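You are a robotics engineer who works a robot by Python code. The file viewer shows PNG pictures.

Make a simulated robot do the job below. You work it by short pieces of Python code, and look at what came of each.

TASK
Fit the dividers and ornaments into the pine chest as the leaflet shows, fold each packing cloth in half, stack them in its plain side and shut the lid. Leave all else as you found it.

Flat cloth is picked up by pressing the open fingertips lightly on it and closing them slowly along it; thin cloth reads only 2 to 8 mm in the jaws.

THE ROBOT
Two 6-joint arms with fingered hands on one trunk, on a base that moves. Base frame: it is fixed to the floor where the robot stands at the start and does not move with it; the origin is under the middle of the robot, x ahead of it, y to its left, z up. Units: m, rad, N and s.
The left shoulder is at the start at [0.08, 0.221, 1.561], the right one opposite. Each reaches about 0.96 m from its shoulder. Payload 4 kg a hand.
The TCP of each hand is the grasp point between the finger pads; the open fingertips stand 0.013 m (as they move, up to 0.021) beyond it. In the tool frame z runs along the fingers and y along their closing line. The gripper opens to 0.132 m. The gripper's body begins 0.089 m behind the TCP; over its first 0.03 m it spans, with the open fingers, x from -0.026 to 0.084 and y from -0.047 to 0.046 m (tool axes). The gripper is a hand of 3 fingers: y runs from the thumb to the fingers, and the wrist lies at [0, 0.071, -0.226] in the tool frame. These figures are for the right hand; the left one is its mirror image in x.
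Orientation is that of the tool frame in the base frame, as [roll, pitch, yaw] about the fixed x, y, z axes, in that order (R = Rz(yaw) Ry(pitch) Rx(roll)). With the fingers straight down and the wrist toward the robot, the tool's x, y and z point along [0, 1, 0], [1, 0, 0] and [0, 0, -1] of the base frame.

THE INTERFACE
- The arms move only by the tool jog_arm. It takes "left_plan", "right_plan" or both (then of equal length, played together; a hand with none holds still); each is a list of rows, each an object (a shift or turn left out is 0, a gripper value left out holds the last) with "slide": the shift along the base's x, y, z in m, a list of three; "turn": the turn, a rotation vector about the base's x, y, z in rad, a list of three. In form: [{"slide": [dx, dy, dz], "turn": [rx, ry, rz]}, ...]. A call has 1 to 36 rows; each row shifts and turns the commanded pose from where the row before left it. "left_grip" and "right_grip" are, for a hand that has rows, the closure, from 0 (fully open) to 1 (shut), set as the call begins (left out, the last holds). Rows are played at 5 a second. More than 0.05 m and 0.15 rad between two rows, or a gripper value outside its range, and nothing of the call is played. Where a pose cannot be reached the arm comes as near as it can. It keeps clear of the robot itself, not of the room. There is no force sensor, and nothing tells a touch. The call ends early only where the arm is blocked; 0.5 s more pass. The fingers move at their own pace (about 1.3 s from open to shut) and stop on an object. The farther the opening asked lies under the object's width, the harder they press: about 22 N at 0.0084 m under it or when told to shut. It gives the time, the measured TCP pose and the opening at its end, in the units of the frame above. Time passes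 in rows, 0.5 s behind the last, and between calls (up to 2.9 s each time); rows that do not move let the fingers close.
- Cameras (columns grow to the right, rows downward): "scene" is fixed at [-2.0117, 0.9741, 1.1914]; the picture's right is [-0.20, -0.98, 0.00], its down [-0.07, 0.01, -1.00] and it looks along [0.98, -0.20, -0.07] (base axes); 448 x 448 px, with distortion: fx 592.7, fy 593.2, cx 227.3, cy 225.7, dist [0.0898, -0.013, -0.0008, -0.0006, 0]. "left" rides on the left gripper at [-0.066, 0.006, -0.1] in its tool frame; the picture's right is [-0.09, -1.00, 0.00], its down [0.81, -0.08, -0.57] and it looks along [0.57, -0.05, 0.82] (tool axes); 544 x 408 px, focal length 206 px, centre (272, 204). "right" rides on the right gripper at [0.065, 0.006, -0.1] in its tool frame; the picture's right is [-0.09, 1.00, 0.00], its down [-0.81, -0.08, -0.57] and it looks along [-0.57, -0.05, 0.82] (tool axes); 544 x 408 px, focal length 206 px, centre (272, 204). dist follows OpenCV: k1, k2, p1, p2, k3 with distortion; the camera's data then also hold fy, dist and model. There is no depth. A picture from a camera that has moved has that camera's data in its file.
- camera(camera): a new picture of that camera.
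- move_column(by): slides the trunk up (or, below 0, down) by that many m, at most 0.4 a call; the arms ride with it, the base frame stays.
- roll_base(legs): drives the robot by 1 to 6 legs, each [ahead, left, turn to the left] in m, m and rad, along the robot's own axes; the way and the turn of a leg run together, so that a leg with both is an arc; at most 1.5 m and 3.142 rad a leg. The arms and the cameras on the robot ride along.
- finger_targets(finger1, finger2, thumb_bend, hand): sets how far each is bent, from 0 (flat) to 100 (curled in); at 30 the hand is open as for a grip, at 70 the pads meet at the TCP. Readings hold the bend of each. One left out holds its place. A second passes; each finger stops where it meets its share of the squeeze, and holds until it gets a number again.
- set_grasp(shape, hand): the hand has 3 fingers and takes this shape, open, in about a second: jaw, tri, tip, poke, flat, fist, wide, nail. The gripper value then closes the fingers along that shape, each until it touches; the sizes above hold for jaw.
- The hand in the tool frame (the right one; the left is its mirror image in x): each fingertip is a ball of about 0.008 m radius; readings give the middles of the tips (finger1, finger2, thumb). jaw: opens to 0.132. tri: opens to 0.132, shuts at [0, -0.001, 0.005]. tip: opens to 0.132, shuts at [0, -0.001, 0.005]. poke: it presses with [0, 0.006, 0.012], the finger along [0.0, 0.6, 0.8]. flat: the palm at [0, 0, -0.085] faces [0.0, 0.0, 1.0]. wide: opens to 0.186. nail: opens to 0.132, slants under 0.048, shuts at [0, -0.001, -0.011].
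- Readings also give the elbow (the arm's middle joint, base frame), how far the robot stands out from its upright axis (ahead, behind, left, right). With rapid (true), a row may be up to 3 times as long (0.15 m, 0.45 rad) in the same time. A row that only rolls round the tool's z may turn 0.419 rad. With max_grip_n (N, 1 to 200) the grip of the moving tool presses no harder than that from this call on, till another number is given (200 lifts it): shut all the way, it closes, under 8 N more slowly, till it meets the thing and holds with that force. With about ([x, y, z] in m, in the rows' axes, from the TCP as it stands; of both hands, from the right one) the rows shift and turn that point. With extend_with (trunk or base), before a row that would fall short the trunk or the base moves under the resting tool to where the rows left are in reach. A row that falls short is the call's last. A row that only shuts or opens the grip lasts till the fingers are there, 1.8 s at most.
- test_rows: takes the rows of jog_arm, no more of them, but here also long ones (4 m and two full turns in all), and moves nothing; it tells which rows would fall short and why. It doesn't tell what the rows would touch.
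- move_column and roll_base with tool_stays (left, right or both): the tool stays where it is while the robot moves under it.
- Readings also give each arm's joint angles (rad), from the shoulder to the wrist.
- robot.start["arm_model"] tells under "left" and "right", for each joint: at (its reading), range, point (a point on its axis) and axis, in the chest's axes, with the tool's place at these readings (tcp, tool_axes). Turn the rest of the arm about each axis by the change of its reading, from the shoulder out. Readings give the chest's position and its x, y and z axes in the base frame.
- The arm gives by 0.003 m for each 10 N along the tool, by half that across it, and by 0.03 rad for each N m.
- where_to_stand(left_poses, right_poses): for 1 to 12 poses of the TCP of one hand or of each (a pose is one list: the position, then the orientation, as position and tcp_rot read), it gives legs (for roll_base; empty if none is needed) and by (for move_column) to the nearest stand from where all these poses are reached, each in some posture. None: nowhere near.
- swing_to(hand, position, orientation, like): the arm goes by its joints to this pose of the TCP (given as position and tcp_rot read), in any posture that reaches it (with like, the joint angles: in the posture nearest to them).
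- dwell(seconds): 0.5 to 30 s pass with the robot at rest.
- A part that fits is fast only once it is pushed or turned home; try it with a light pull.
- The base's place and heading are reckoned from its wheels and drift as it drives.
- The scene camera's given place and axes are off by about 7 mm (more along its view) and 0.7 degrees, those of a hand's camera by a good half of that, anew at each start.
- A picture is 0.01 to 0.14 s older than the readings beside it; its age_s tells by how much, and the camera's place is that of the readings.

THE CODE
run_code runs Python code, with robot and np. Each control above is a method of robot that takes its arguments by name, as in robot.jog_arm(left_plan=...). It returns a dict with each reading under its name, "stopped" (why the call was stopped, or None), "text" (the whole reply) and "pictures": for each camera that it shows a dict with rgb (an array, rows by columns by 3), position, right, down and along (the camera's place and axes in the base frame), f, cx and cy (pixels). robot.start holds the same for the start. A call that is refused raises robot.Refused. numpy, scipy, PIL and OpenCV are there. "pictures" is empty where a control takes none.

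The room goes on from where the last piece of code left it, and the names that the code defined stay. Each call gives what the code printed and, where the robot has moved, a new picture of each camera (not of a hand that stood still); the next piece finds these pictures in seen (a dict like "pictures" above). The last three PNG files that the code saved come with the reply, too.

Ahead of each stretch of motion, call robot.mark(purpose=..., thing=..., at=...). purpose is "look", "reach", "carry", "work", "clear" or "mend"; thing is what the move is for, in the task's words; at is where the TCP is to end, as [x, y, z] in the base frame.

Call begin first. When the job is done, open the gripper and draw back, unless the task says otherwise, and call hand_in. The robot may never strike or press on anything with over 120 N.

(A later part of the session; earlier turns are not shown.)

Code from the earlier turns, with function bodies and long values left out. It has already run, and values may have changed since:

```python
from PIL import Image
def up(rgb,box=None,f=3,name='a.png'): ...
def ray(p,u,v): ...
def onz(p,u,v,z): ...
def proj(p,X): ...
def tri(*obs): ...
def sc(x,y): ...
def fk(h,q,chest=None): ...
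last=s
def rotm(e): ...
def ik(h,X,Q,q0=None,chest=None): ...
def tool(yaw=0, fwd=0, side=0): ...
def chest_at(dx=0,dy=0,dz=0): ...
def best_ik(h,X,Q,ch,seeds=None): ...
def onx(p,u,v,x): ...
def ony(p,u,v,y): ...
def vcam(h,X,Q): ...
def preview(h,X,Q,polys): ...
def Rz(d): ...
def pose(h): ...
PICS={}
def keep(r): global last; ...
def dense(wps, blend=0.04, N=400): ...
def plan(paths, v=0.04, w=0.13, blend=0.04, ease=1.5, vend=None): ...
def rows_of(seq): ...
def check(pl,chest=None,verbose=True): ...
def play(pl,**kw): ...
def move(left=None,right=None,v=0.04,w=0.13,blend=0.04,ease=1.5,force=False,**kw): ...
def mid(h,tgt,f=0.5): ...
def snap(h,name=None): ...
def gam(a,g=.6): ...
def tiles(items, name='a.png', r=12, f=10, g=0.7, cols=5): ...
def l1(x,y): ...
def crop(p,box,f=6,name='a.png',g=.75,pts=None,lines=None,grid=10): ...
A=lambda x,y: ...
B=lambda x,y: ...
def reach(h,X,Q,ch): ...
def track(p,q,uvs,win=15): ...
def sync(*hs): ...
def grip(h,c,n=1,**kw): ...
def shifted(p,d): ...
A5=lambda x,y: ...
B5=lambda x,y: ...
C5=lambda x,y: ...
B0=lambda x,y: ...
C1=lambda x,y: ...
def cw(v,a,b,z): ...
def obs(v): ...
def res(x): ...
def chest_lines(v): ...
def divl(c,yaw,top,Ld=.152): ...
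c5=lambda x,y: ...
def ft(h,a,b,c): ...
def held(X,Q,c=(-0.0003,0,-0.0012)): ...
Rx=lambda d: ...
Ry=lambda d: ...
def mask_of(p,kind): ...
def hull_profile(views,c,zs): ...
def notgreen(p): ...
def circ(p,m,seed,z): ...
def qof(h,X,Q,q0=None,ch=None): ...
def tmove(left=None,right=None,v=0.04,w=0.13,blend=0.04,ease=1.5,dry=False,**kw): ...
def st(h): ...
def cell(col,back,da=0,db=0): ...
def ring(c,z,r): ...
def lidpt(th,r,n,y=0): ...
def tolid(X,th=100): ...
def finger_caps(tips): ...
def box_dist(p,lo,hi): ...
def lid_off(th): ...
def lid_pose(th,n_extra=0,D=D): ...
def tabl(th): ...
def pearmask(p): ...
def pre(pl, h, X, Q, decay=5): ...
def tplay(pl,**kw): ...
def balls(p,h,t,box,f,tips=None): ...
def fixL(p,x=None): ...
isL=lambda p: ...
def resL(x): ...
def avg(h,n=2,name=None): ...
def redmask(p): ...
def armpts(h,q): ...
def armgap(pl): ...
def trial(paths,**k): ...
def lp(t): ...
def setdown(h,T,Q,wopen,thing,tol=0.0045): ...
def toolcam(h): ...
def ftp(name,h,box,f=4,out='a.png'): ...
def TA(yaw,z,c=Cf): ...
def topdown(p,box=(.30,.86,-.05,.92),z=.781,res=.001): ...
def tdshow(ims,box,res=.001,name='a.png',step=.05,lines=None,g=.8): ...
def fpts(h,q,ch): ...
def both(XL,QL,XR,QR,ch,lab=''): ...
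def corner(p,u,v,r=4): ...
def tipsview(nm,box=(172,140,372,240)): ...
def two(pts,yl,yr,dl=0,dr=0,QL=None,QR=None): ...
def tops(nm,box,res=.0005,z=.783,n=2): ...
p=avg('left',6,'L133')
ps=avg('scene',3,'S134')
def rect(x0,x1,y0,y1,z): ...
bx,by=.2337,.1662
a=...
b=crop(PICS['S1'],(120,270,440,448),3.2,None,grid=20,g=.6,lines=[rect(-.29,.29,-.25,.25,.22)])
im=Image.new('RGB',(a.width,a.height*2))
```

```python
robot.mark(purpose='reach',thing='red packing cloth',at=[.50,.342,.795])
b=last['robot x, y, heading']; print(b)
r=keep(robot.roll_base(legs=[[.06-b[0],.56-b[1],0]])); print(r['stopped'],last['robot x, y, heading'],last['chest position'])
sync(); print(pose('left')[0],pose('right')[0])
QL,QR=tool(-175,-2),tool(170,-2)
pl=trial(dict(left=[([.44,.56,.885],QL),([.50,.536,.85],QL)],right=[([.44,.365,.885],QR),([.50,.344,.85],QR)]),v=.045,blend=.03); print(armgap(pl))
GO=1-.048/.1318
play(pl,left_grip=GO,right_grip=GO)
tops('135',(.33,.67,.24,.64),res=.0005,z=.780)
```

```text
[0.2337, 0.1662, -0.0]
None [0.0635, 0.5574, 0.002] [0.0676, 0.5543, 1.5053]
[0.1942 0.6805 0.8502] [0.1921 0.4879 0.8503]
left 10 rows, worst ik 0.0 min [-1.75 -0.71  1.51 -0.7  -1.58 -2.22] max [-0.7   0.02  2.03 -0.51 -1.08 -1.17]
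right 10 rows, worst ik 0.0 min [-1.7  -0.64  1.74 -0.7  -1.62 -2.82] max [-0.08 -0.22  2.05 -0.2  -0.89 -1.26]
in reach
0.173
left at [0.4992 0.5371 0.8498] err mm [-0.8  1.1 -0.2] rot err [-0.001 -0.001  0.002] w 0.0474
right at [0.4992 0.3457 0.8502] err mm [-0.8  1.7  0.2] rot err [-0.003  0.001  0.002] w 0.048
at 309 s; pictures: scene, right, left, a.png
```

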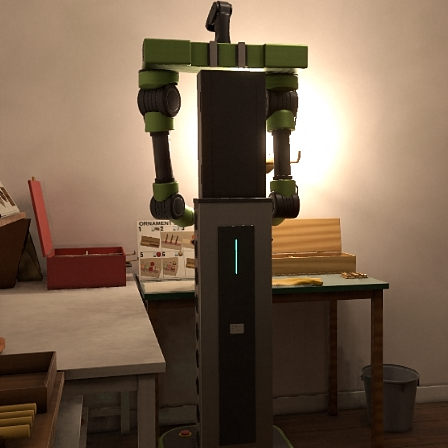

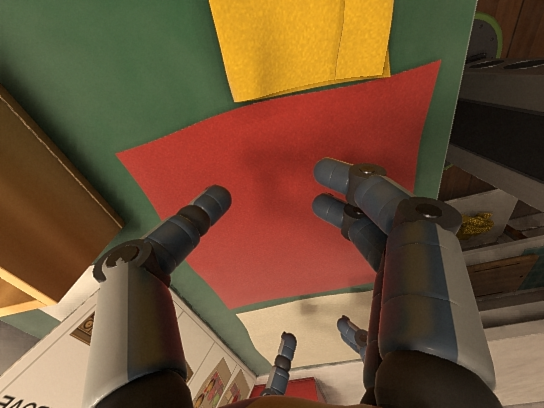

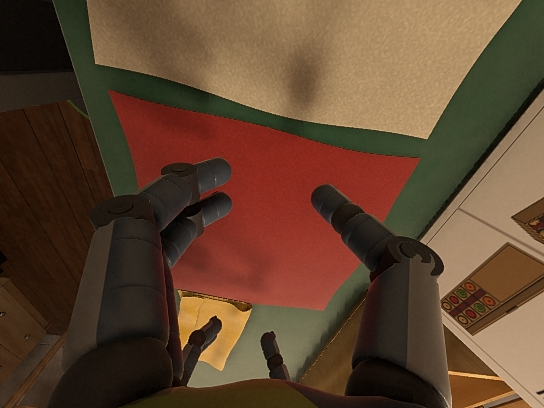

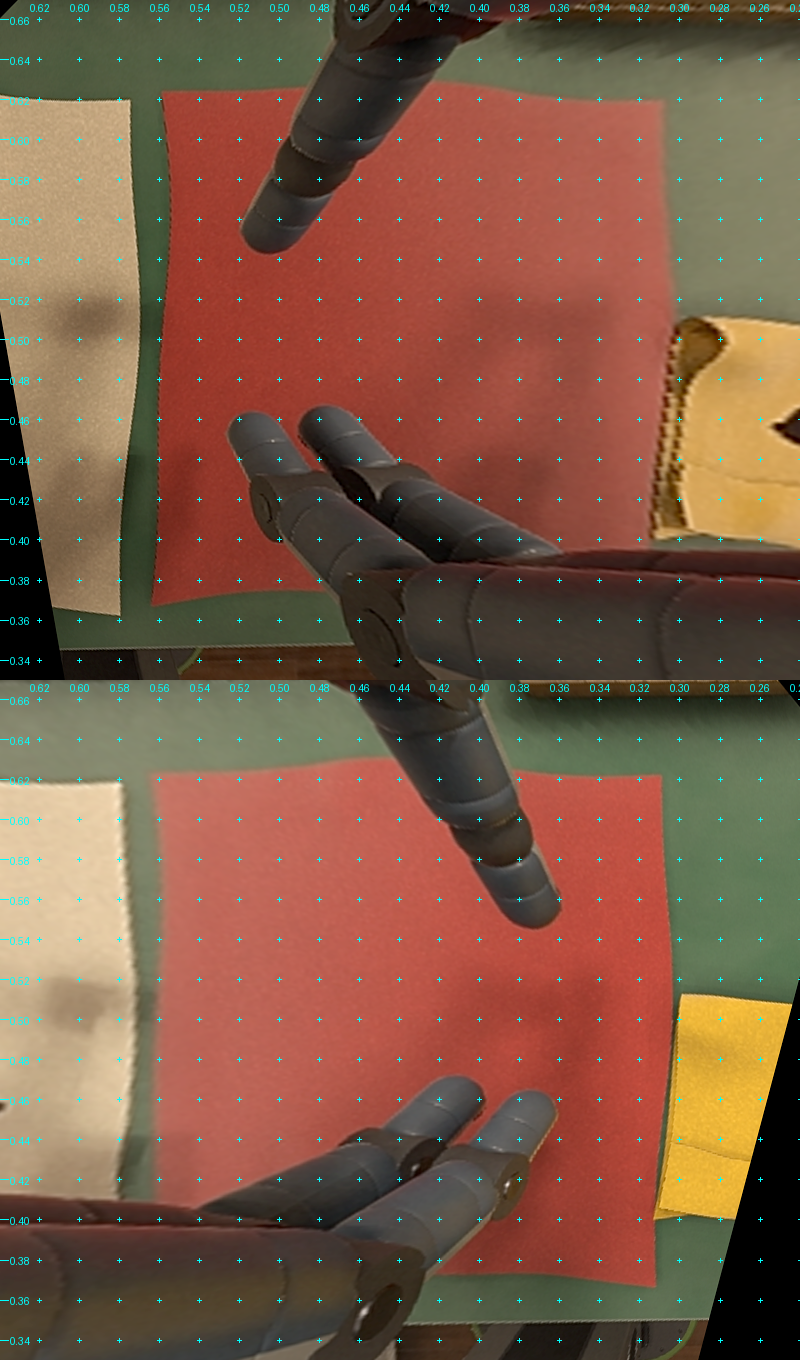

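```python
QL,QR=tool(-175,-1),tool(172,-1)
def pinch(L,R,QL,QR,zc=.7925,nm='x',slow=6,above=.012):
    P=dict(left=[([*L,zc+above],QL),([*L,zc],QL)],right=[([*R,zc+above],QR),([*R,zc],QR)])
    pl=trial(P,v=[.022,.005],blend=0,ease=1); play(pl)
    keep(robot.jog_arm(left_plan=[{}]*slow,right_plan=[{}]*slow,left_grip=1.0,right_grip=1.0,max_grip_n=7)); st('left'); st('right')
    keep(robot.jog_arm(left_plan=[{}],right_plan=[{}],left_grip=1.0,right_grip=1.0,max_grip_n=15)); st('left'); st('right')
    tipsview(nm,(147,120,397,245))
pinch([.505,.531],[.502,.333],QL,QR,nm='136')
```

```text
left 6 rows, worst ik 0.0 min [-0.71  0.02  1.27 -0.6  -1.08 -2.21] max [-0.7   0.07  1.5  -0.52 -0.92 -2.08]
right 6 rows, worst ik 0.0 min [-0.07 -0.21  1.54 -0.2  -0.89 -2.89] max [-0.03 -0.19  1.74 -0.16 -0.69 -2.82]
in reach
left at [0.5049 0.5319 0.795 ] err mm [-0.1  0.9  2.5] rot err [-0.001 -0.004 -0.   ] w 0.0481
right at [0.5016 0.334  0.7948] err mm [-0.4  1.   2.3] rot err [ 0.    -0.002  0.   ] w 0.0484
left width 0.0166 [[-0.0121, 0.0257, 0.0046], [0.0117, 0.0138, 0.0052], [-0.0004, -0.0134, 0.0033]] [59.0, 66.0, 67.0] [0.5056, 0.5313, 0.7951] t 312.7
right width 0.0191 [[0.0122, 0.0282, 0.006], [-0.0126, 0.017, 0.0066], [-0.0001, -0.0154, 0.0042]] [58.0, 64.0, 67.0] [0.5026, 0.3342, 0.7953] t 312.7
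left width 0.0022 [[-0.0123, 0.0221, 0.005], [0.012, 0.009, 0.0067], [-0.0004, -0.0033, 0.0042]] [62.0, 69.0, 70.0] [0.5046, 0.5311, 0.7953] t 313.6
right width 0.0053 [[0.0123, 0.0238, 0.005], [-0.0118, 0.0151, 0.0051], [0.0001, 0.0002, 0.0027]] [61.0, 66.0, 70.0] [0.5011, 0.3342, 0.7949] t 313.6
at 314 s; pictures: scene, right, left, a.png
```

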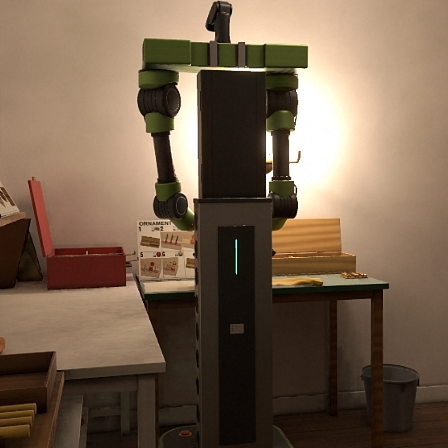

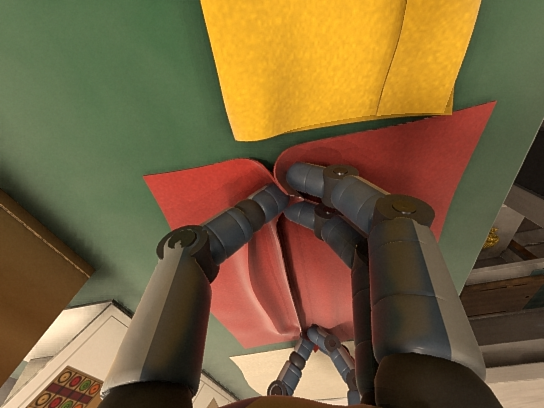

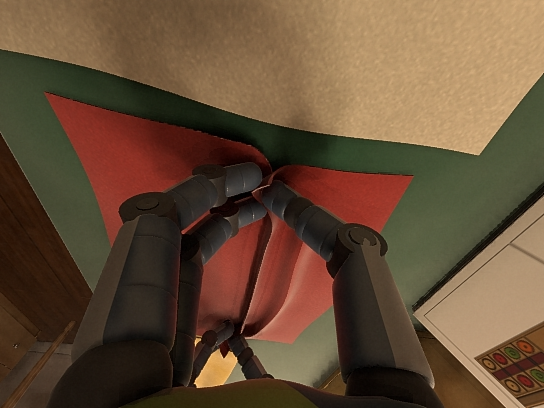

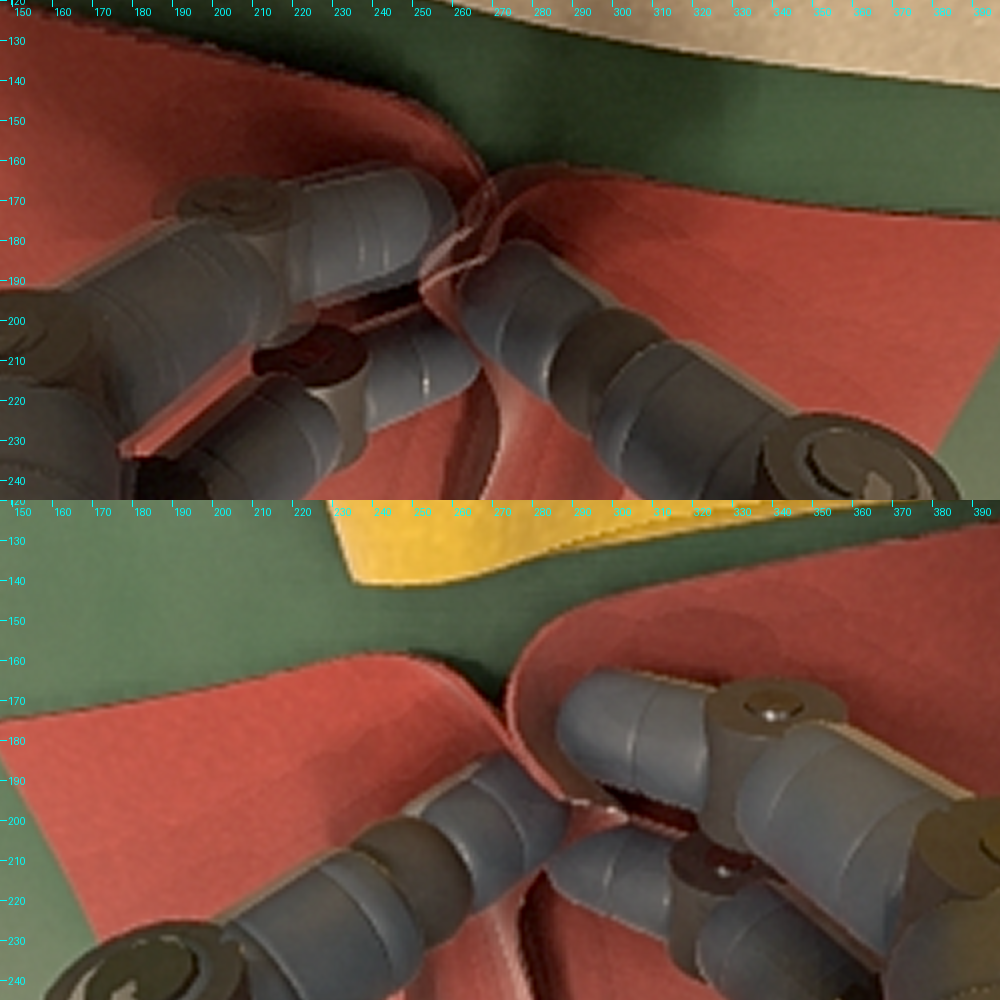

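```python
robot.mark(purpose='work',thing='red packing cloth',at=[.59,.333,.805])
QL,QR=tool(-175),tool(172)
P=dict(left=[([.503,.531,.83],QL),([.478,.53,.914],QL)],right=[([.502,.334,.83],QR),([.478,.334,.914],QR)])
pl=trial(P,v=[.012,.02],blend=.02); play(pl); st('left'); st('right')
tipsview('137',(122,90,422,240))
```

```text
left 10 rows, worst ik 0.0 min [-0.76 -0.04  1.26 -0.6  -1.25 -2.24] max [-0.7   0.07  1.75 -0.53 -0.92 -2.08]
right 10 rows, worst ik 0.0 min [-0.03 -0.31  1.53 -0.17 -1.   -2.94] max [-0.02 -0.18  1.99 -0.13 -0.69 -2.89]
in reach
left at [0.4781 0.5315 0.9137] err mm [ 0.1  1.5 -0.3] rot err [0.002 0.006 0.002] w 0.0008
right at [0.4772 0.3357 0.9135] err mm [-0.8  1.7 -0.5] rot err [0.    0.004 0.   ] w 0.0036
left width 0.0008 [[-0.0118, 0.0138, 0.002], [0.012, 0.009, 0.0067], [0.0, -0.0017, 0.0022]] [68.0, 69.0, 70.0] [0.4781, 0.5315, 0.9137] t 316.4
right width 0.0036 [[0.0126, 0.0164, 0.0027], [-0.0132, 0.0131, 0.0052], [0.0, 0.0006, 0.0016]] [66.0, 67.0, 70.0] [0.4772, 0.3357, 0.9135] t 316.4
at 317 s; pictures: scene, right, left, a.png
```

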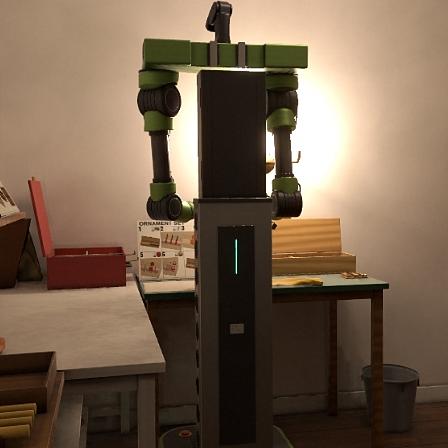

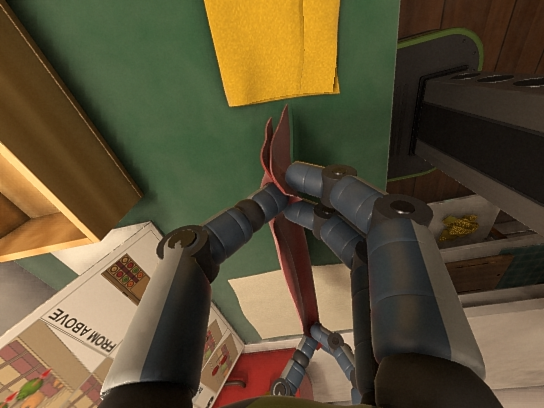

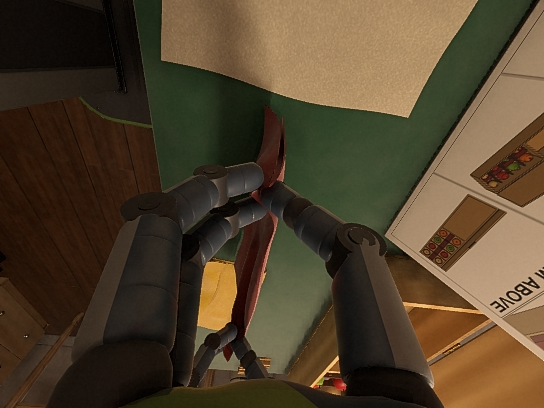

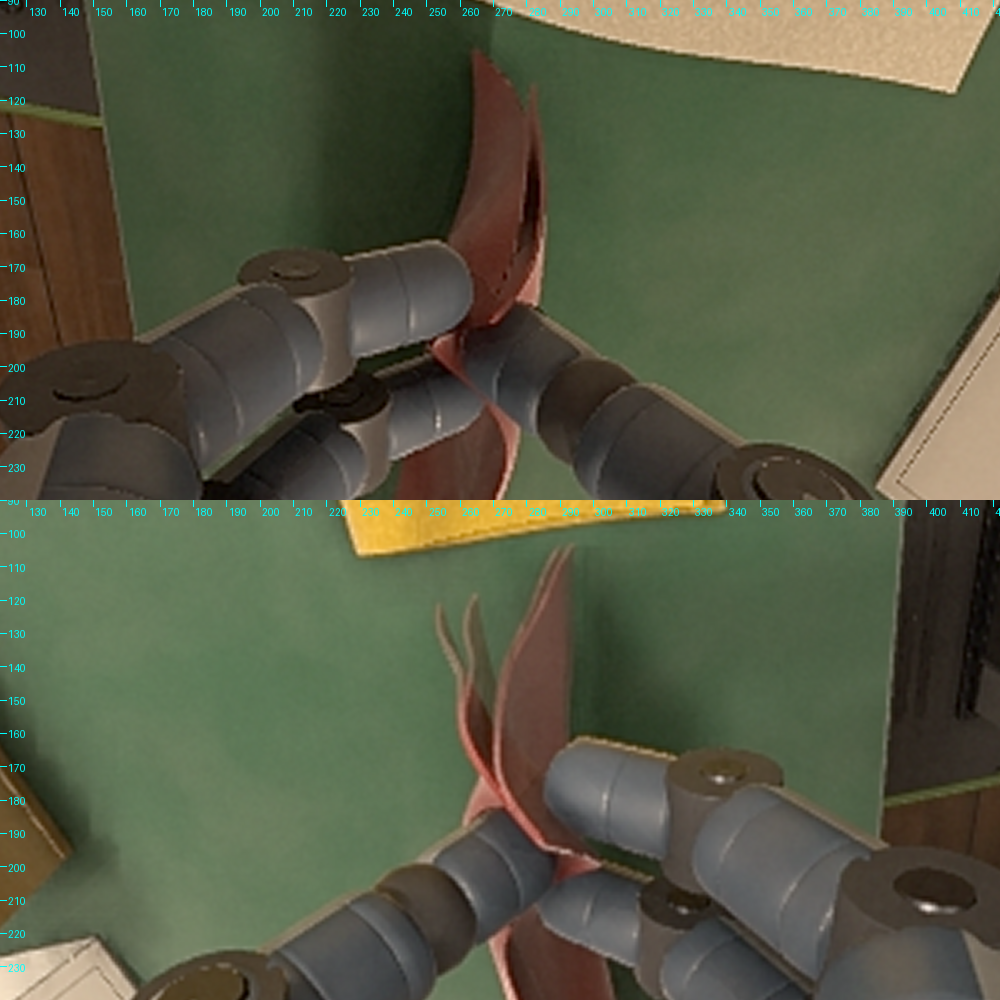

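```python
def QQ(f): return tool(-175,f),tool(172,f)
pts=[(.502,.893,-3),(.545,.853,-8),(.578,.814,-12)]
P=dict(left=[([x,.53,z],QQ(f)[0]) for x,z,f in pts],right=[([x,.334,z],QQ(f)[1]) for x,z,f in pts])
pl=trial(P,v=.018,blend=.02); play(pl); st('left'); st('right')
tops('138',(.40,.67,.26,.62),res=.0004)
```

```text
left 10 rows, worst ik 0.0 min [-0.76 -0.04  1.   -0.53 -1.25 -2.36] max [-0.55  0.34  1.75 -0.36 -0.97 -2.24]
right 10 rows, worst ik 0.0 min [-0.03 -0.31  1.3  -0.13 -1.02 -2.95] max [-0.02  0.12  2.   -0.12 -0.94 -2.94]
in reach
left at [0.5777 0.5311 0.8139] err mm [-0.3  1.1 -0.1] rot err [-0.003  0.003  0.   ] w 0.0008
right at [0.5772 0.3353 0.8141] err mm [-0.8  1.3  0.1] rot err [ 0.     0.002 -0.001] w 0.0036
left width 0.0008 [[-0.0118, 0.0138, 0.002], [0.012, 0.009, 0.0067], [0.0, -0.0017, 0.0022]] [68.0, 69.0, 70.0] [0.5777, 0.5311, 0.8139] t 319.5
right width 0.0036 [[0.0127, 0.0163, 0.0042], [-0.0132, 0.0131, 0.0052], [0.0, 0.0006, 0.0016]] [65.0, 67.0, 70.0] [0.5772, 0.3353, 0.8141] t 319.5
at 320 s; pictures: scene, right, left, a.png
```

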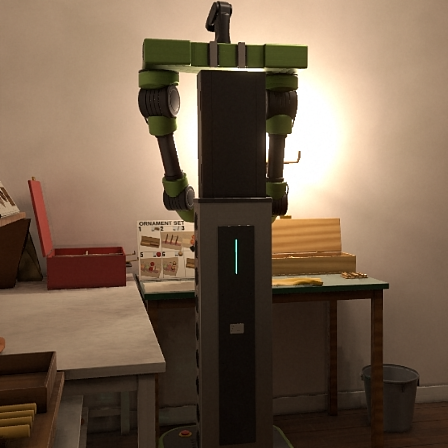

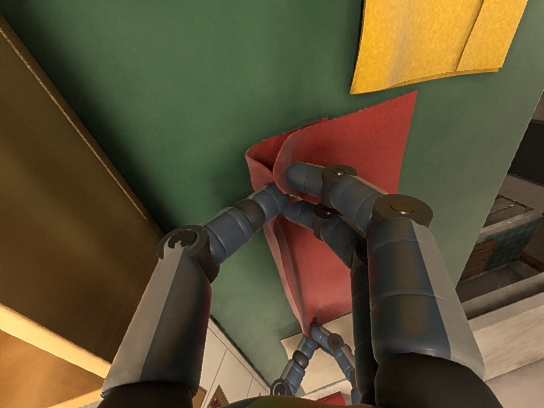

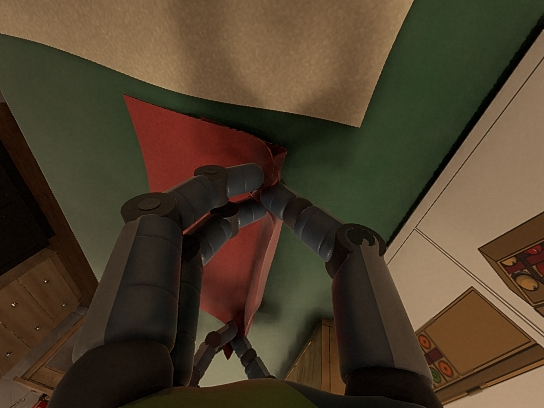

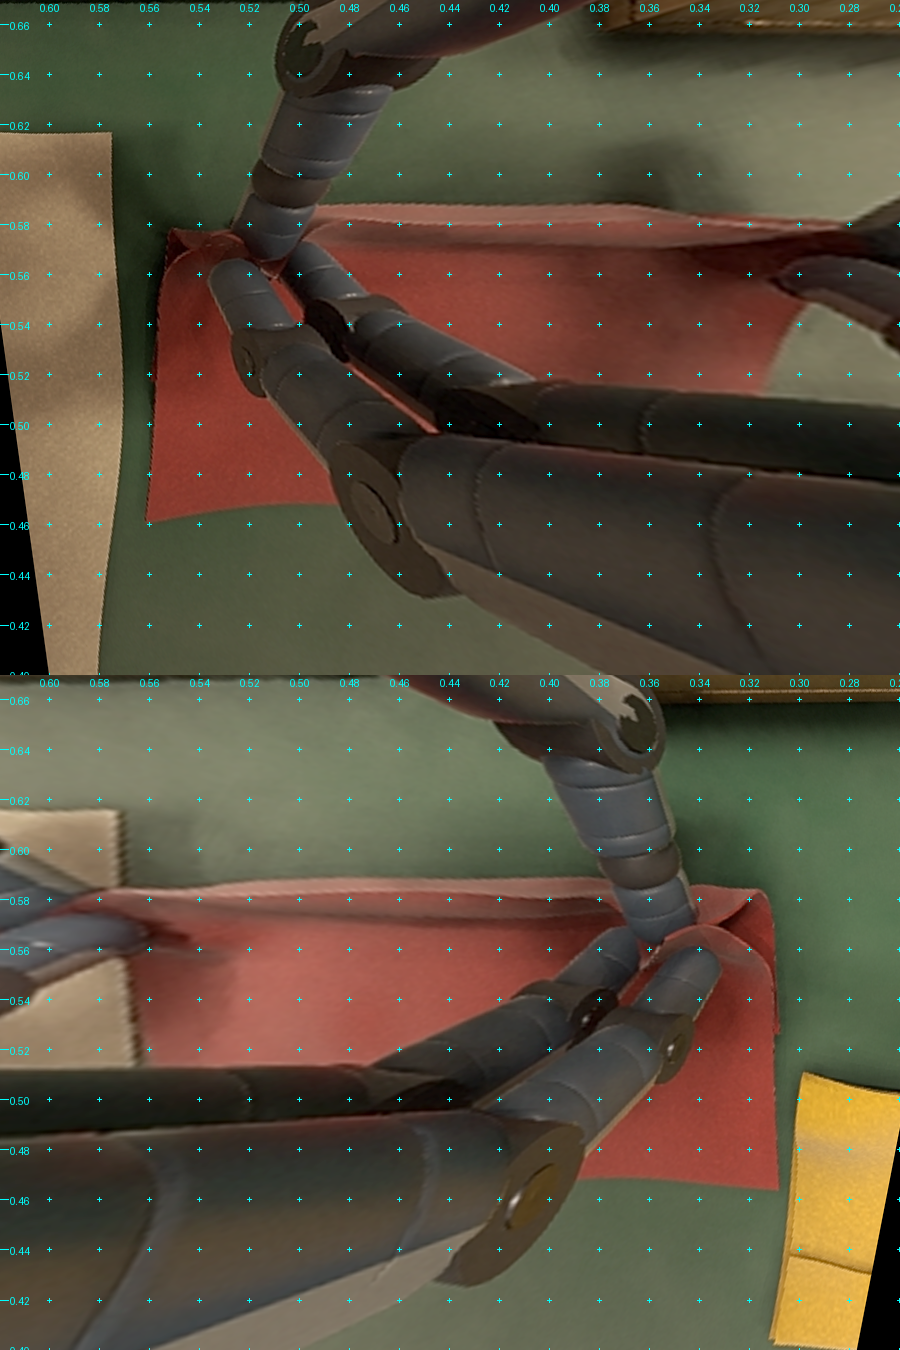

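```python
pL=avg('left',6,'L139'); pR=avg('right',6,'R139')
im=Image.new('RGB',(1080,1320))
im.paste(crop(pL,(115,85,295,195),6,None,g=.55),(0,0)); im.paste(crop(pR,(240,85,420,195),6,None,g=.65),(0,660)); im.save('a.png')
im=Image.new('RGB',(1080,1080))
im.paste(crop(PICS['L137'],(190,190,310,370),4.5,None,g=.55),(0,0)); im.paste(crop(PICS['R137'],(235,190,355,370),4.5,None,g=.6),(540,0)); im.save('b.png')
```

```text
at 320 s; pictures: a.png, b.png
```

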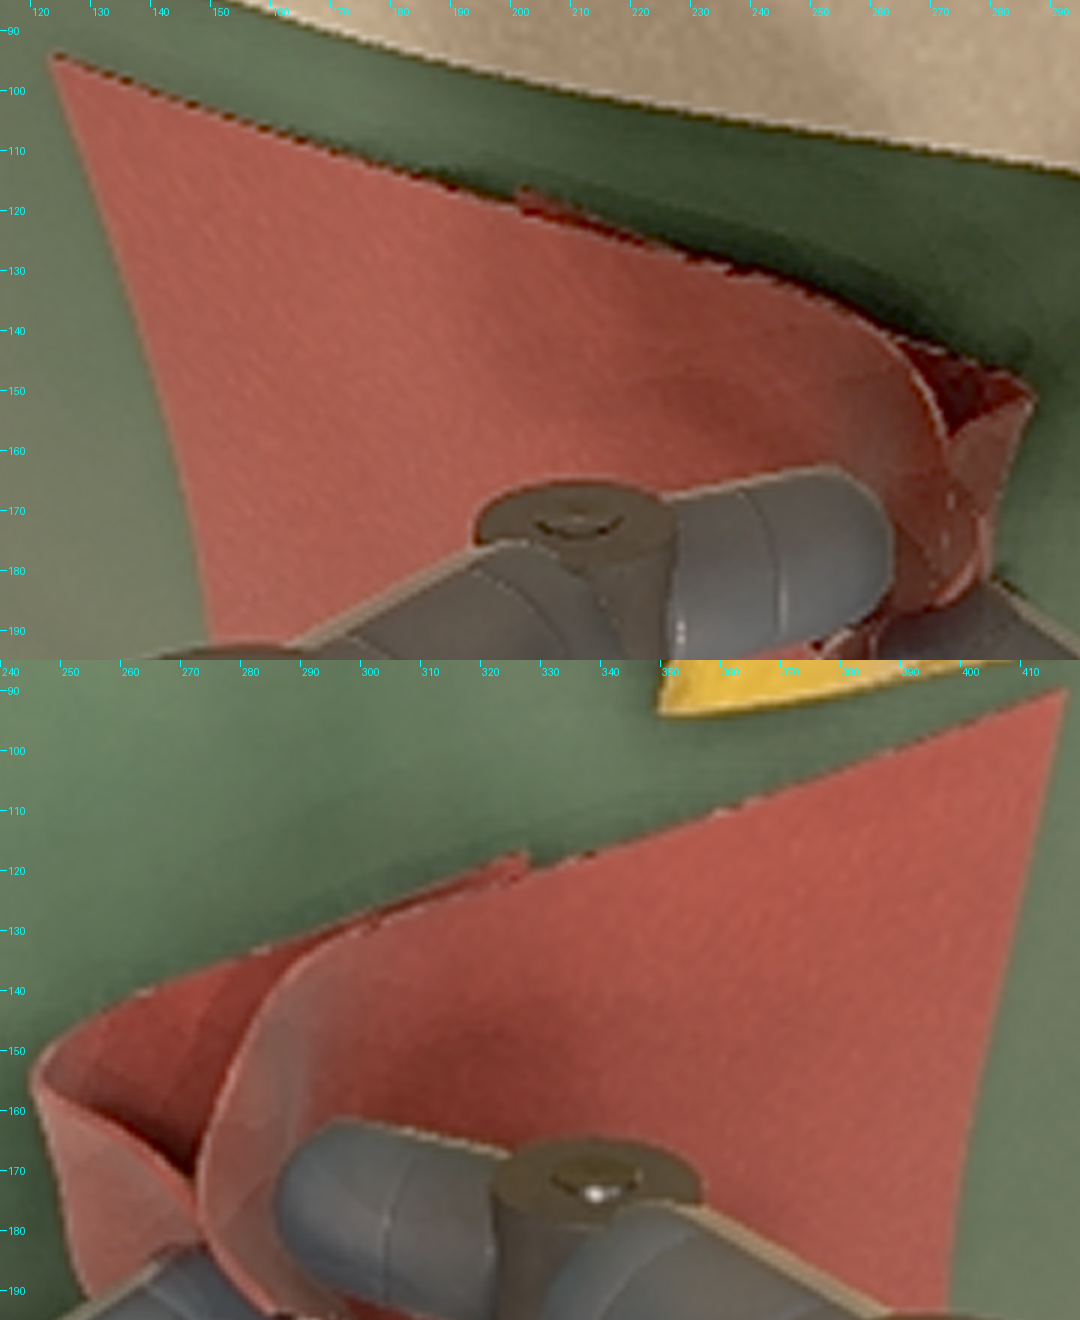

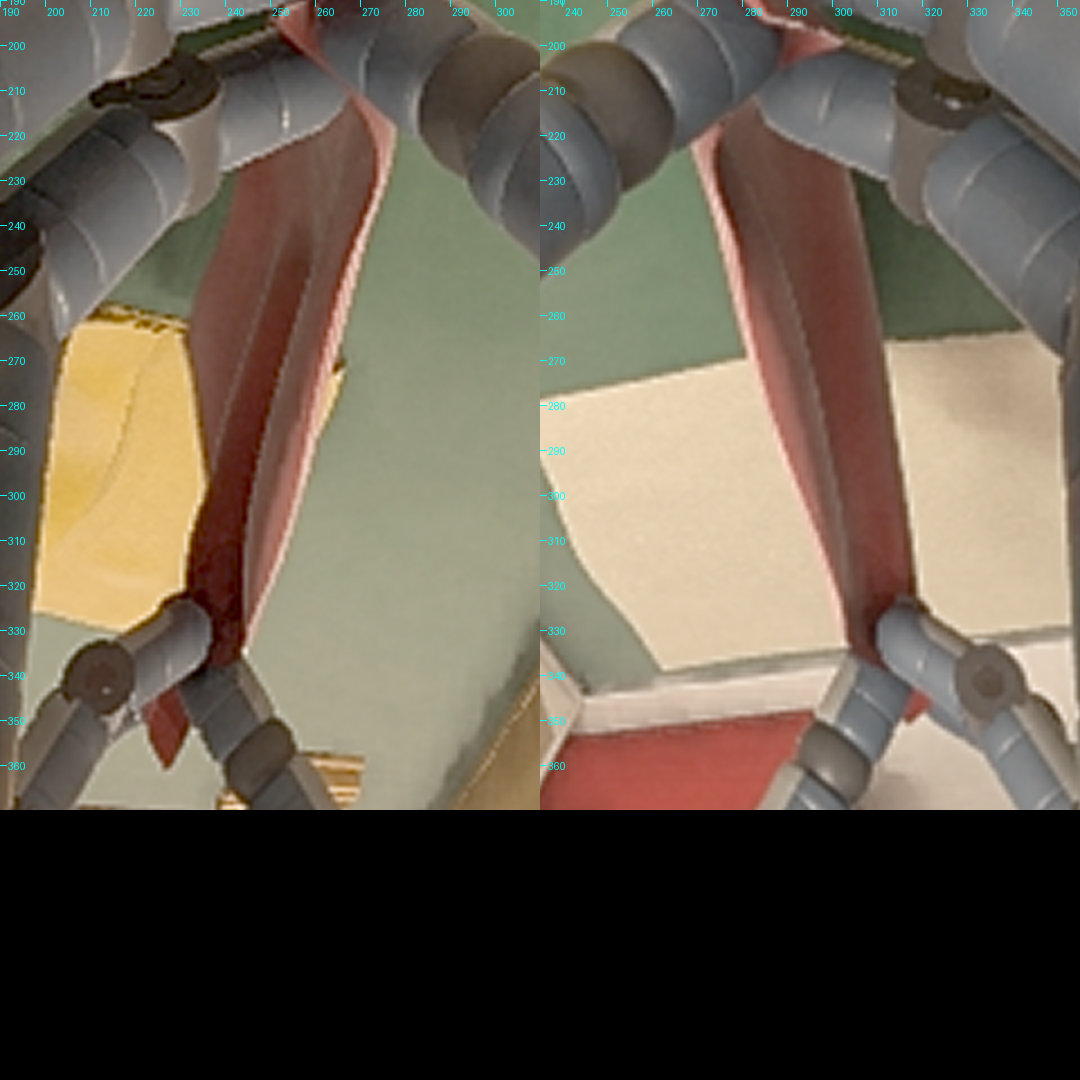

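```python
pts=[(.608,.811,15)]
P=dict(left=[([x,.53,z],QQ(f)[0]) for x,z,f in pts],right=[([x,.334,z],QQ(f)[1]) for x,z,f in pts])
pl=trial(P,v=.012,w=.09,blend=0,ease=1); play(pl)
tops('140',(.42,.67,.26,.62),res=.0004,n=1)
```

```text
left 7 rows, worst ik 0.0 min [-0.64  0.18  1.   -0.96 -0.98 -2.36] max [-0.55  0.34  1.11 -0.36 -0.71 -1.83]
right 7 rows, worst ik 0.0 min [-0.03 -0.06  1.31 -0.29 -0.94 -2.94] max [-0.02  0.11  1.4  -0.12 -0.39 -2.75]
in reach
left at [0.6075 0.53   0.81  ] err mm [-0.5  0.  -1. ] rot err [-0.006 -0.001 -0.004] w 0.0008
right at [0.607  0.3354 0.811 ] err mm [-1.   1.4  0. ] rot err [ 0.003  0.002 -0.   ] w 0.0034
at 322 s; pictures: scene, right, left, a.png
```

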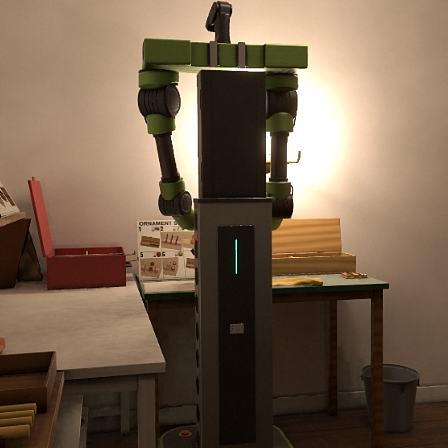

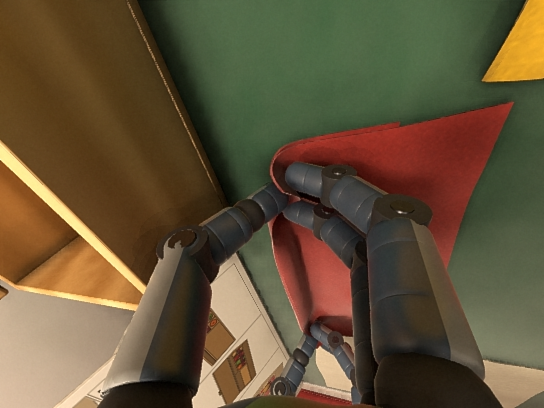

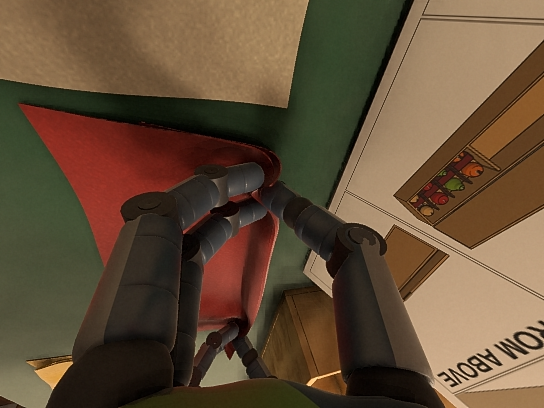

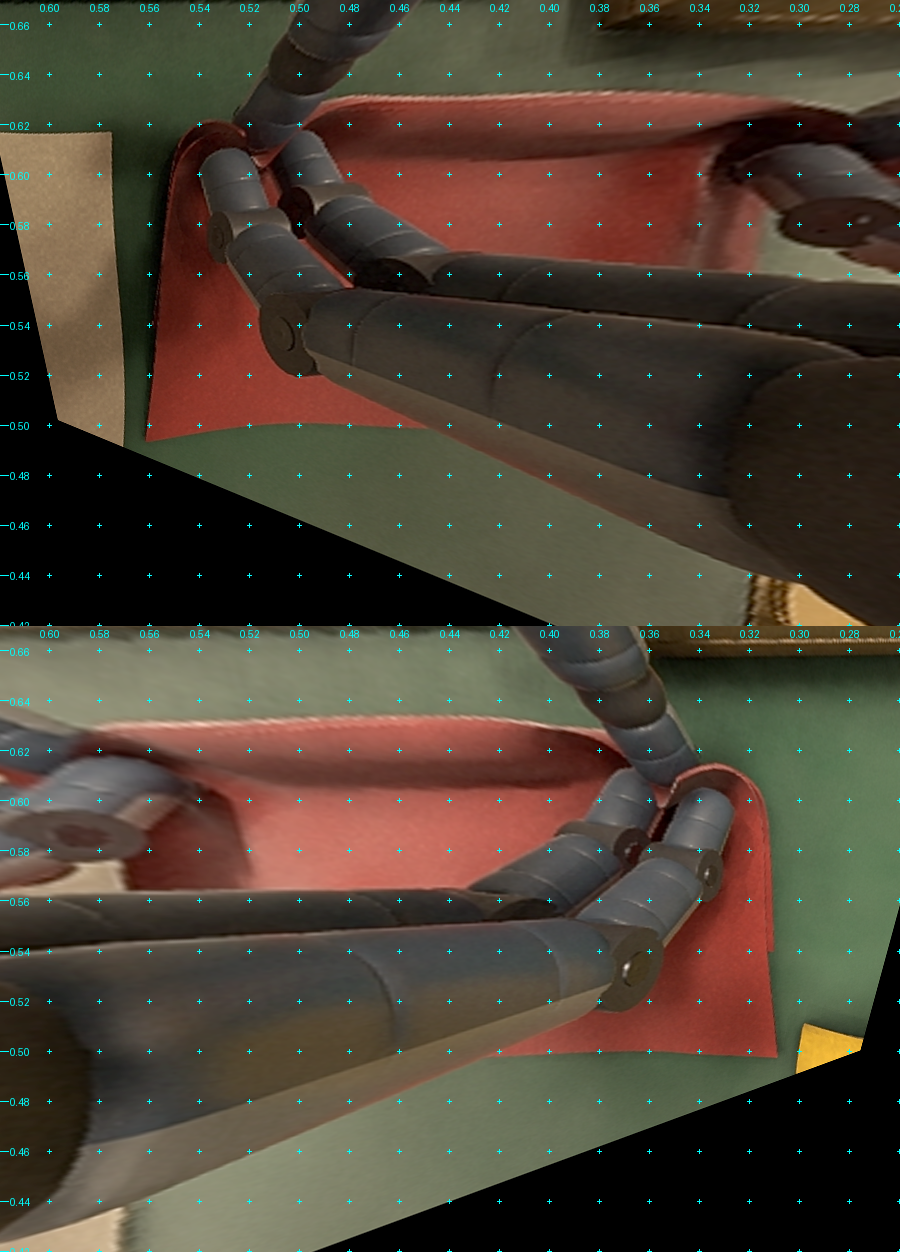

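```python
for k,pts in (('L135',[(108.5,90.5),(420,158)]),('L136',[(45,93),(415,176)]),('R135',[(441.5,59),(115,154)]),('R136',[(496,101.5),(143.5,176)])):
    print(k,[onz(PICS[k],u,v,.780).round(4)[:2] for u,v in pts])
box=(.33,.67,.26,.62)
ims=[tdshow(topdown(PICS[k],box,res=.0005,z=.780),box,res=.0005,name=None,step=.02) for k in ('L136','R136')]
im=Image.new('RGB',(ims[0].width,ims[0].height*2))
for i,t in enumerate(ims): im.paste(t,(0,t.height*i))
im.save('a.png')
```

```text
L135 [array([0.3675, 0.564 ]), array([0.6235, 0.5595])]
L136 [array([0.381 , 0.5634]), array([0.5925, 0.5552])]
R135 [array([0.3665, 0.312 ]), array([0.6228, 0.3097])]
R136 [array([0.3787, 0.3131]), array([0.5738, 0.3082])]
at 322 s; pictures: a.png
```

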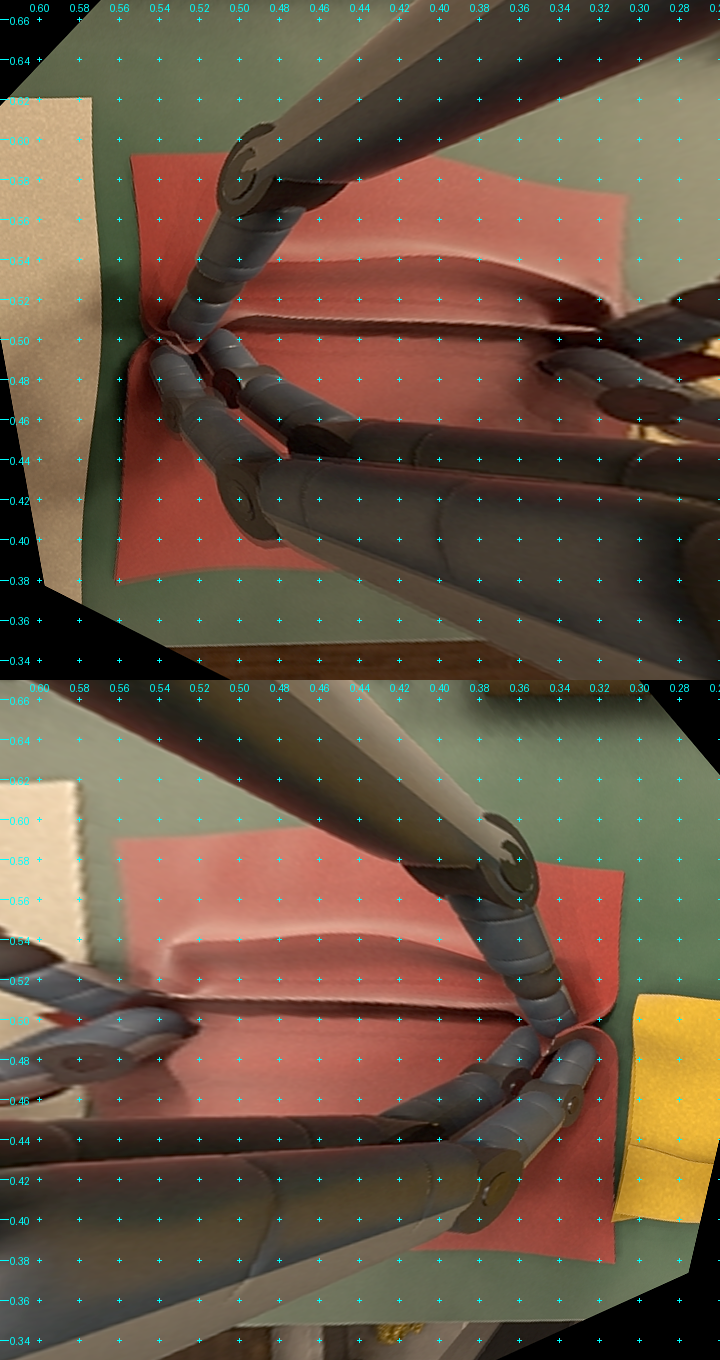

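```python
robot.mark(purpose='mend',thing='red packing cloth',at=[.535,.339,.812])
def run2(pts,yl,yr,QQ,**k):
    yl=np.broadcast_to(yl,len(pts)); yr=np.broadcast_to(yr,len(pts))
    P=dict(left=[([x,a,z],QQ(f)[0]) for (x,z,f),a in zip(pts,yl)],right=[([x,a,z],QQ(f)[1]) for (x,z,f),a in zip(pts,yr)])
    kw={q:k.pop(q) for q in list(k) if q.endswith('grip') or q=='max_grip_n'}
    pl=trial(P,**k); assert pl; return play(pl,**kw)
def QQ(f): return tool(-175,f),tool(170,f)
run2([(.54,.90,6),(.47,.94,2),(.41,.935,0)],[.532,.535,.535],[.336,.339,.339],QQ,v=.028,blend=.04,ease=2.5)
p=avg('right',1,'R141'); crop(p,(122,60,422,260),3.3,'b.png')
run2([(.428,.892,-4),(.472,.85,-12),(.535,.812,-20)],.535,.339,QQ,v=.018,blend=.02)
tops('142',(.35,.62,.26,.62),res=.0004,n=2)
```

```text
left 12 rows, worst ik 0.0 min [-0.9  -0.17  1.1  -0.96 -1.38 -2.25] max [-0.64  0.18  1.94 -0.56 -0.71 -1.83]
right 12 rows, worst ik 0.0 min [-0.08 -0.5   1.39 -0.29 -1.03 -2.87] max [-0.03 -0.06  2.19 -0.18 -0.39 -2.75]
in reach
left at [0.4095 0.5357 0.9348] err mm [-0.5  0.7 -0.2] rot err [-0.003  0.    -0.001] w 0.0008
right at [0.4096 0.3403 0.9351] err mm [-0.4  1.3  0.1] rot err [-0.002 -0.001  0.001] w 0.0034
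left 12 rows, worst ik 0.0 min [-0.9  -0.17  1.04 -0.58 -1.37 -2.43] max [-0.55  0.31  1.94 -0.25 -1.09 -2.16]
right 12 rows, worst ik 0.0 min [-0.08 -0.49  1.33 -0.19 -1.1  -2.9 ] max [-0.04  0.09  2.18 -0.14 -1.01 -2.84]
in reach
left at [0.5348 0.5363 0.812 ] err mm [-0.2  1.3  0. ] rot err [-0.007 -0.001 -0.001] w 0.0006
right at [0.534  0.3402 0.8117] err mm [-1.   1.2 -0.3] rot err [0.004 0.002 0.003] w 0.0034
at 328 s; pictures: scene, right, left, b.png, a.png
```

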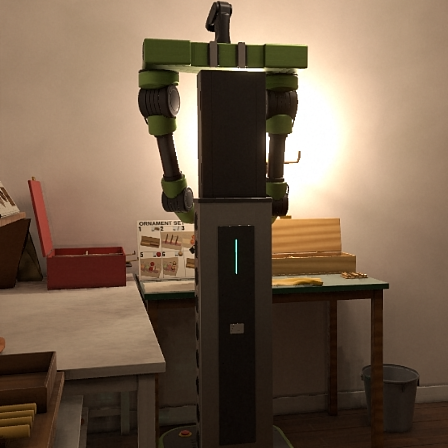

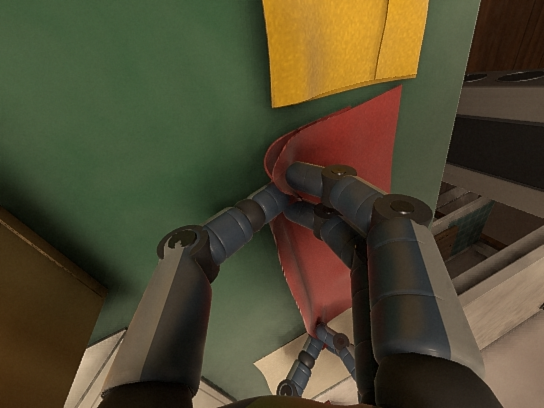

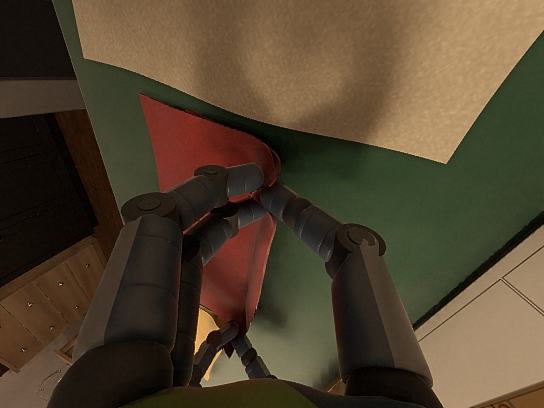

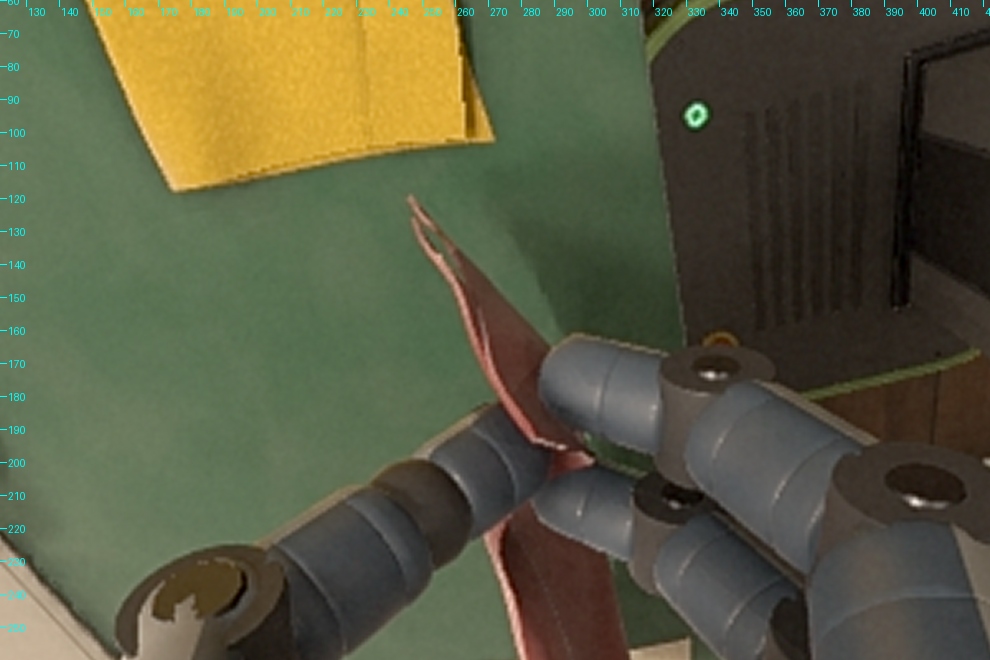

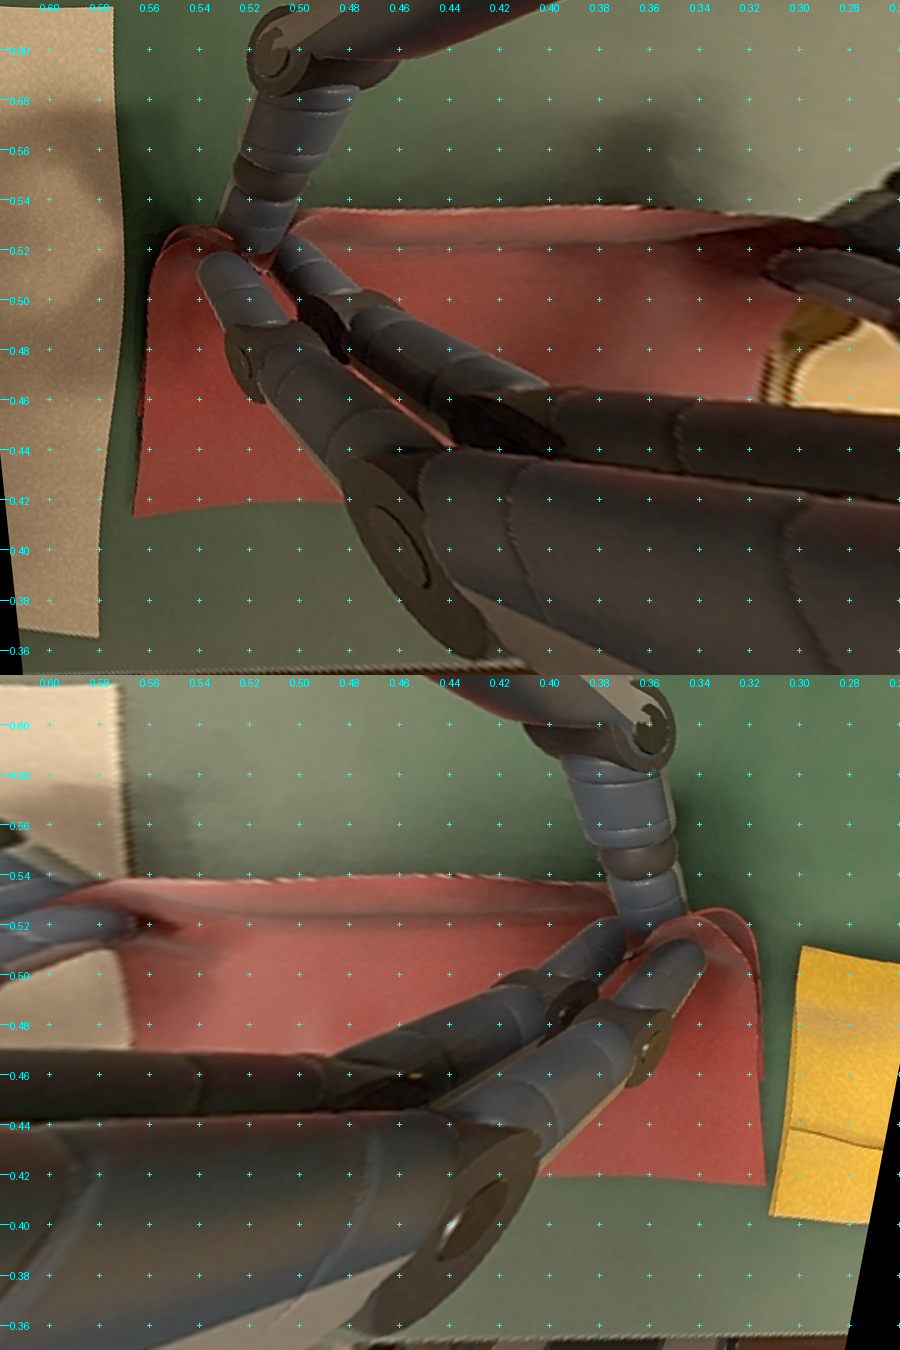

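```python
robot.mark(purpose='work',thing='red packing cloth',at=[.575,.339,.80])
GO=1-.05/.1318
run2([(.538,.813,-14),(.538,.813,8)],.535,.339,QQ,v=.002,w=.12,blend=0,ease=1,left_grip=GO,right_grip=GO)
tops('143',(.35,.62,.26,.62),res=.0004,n=2)
```

```text
left 6 rows, worst ik 0.0 min [-0.7   0.05  1.05 -0.76 -1.1  -2.42] max [-0.55  0.3   1.31 -0.26 -0.86 -1.99]
right 6 rows, worst ik 0.0 min [-0.05 -0.19  1.33 -0.28 -1.09 -2.9 ] max [-0.04  0.09  1.56 -0.14 -0.57 -2.73]
in reach
left at [0.5379 0.5361 0.8121] err mm [-0.1  1.1 -0.9] rot err [ 0.002 -0.    -0.001] w 0.0499
right at [0.5378 0.3402 0.8122] err mm [-0.2  1.2 -0.8] rot err [0.002 0.001 0.002] w 0.0488
at 330 s; pictures: scene, right, left, a.png
```

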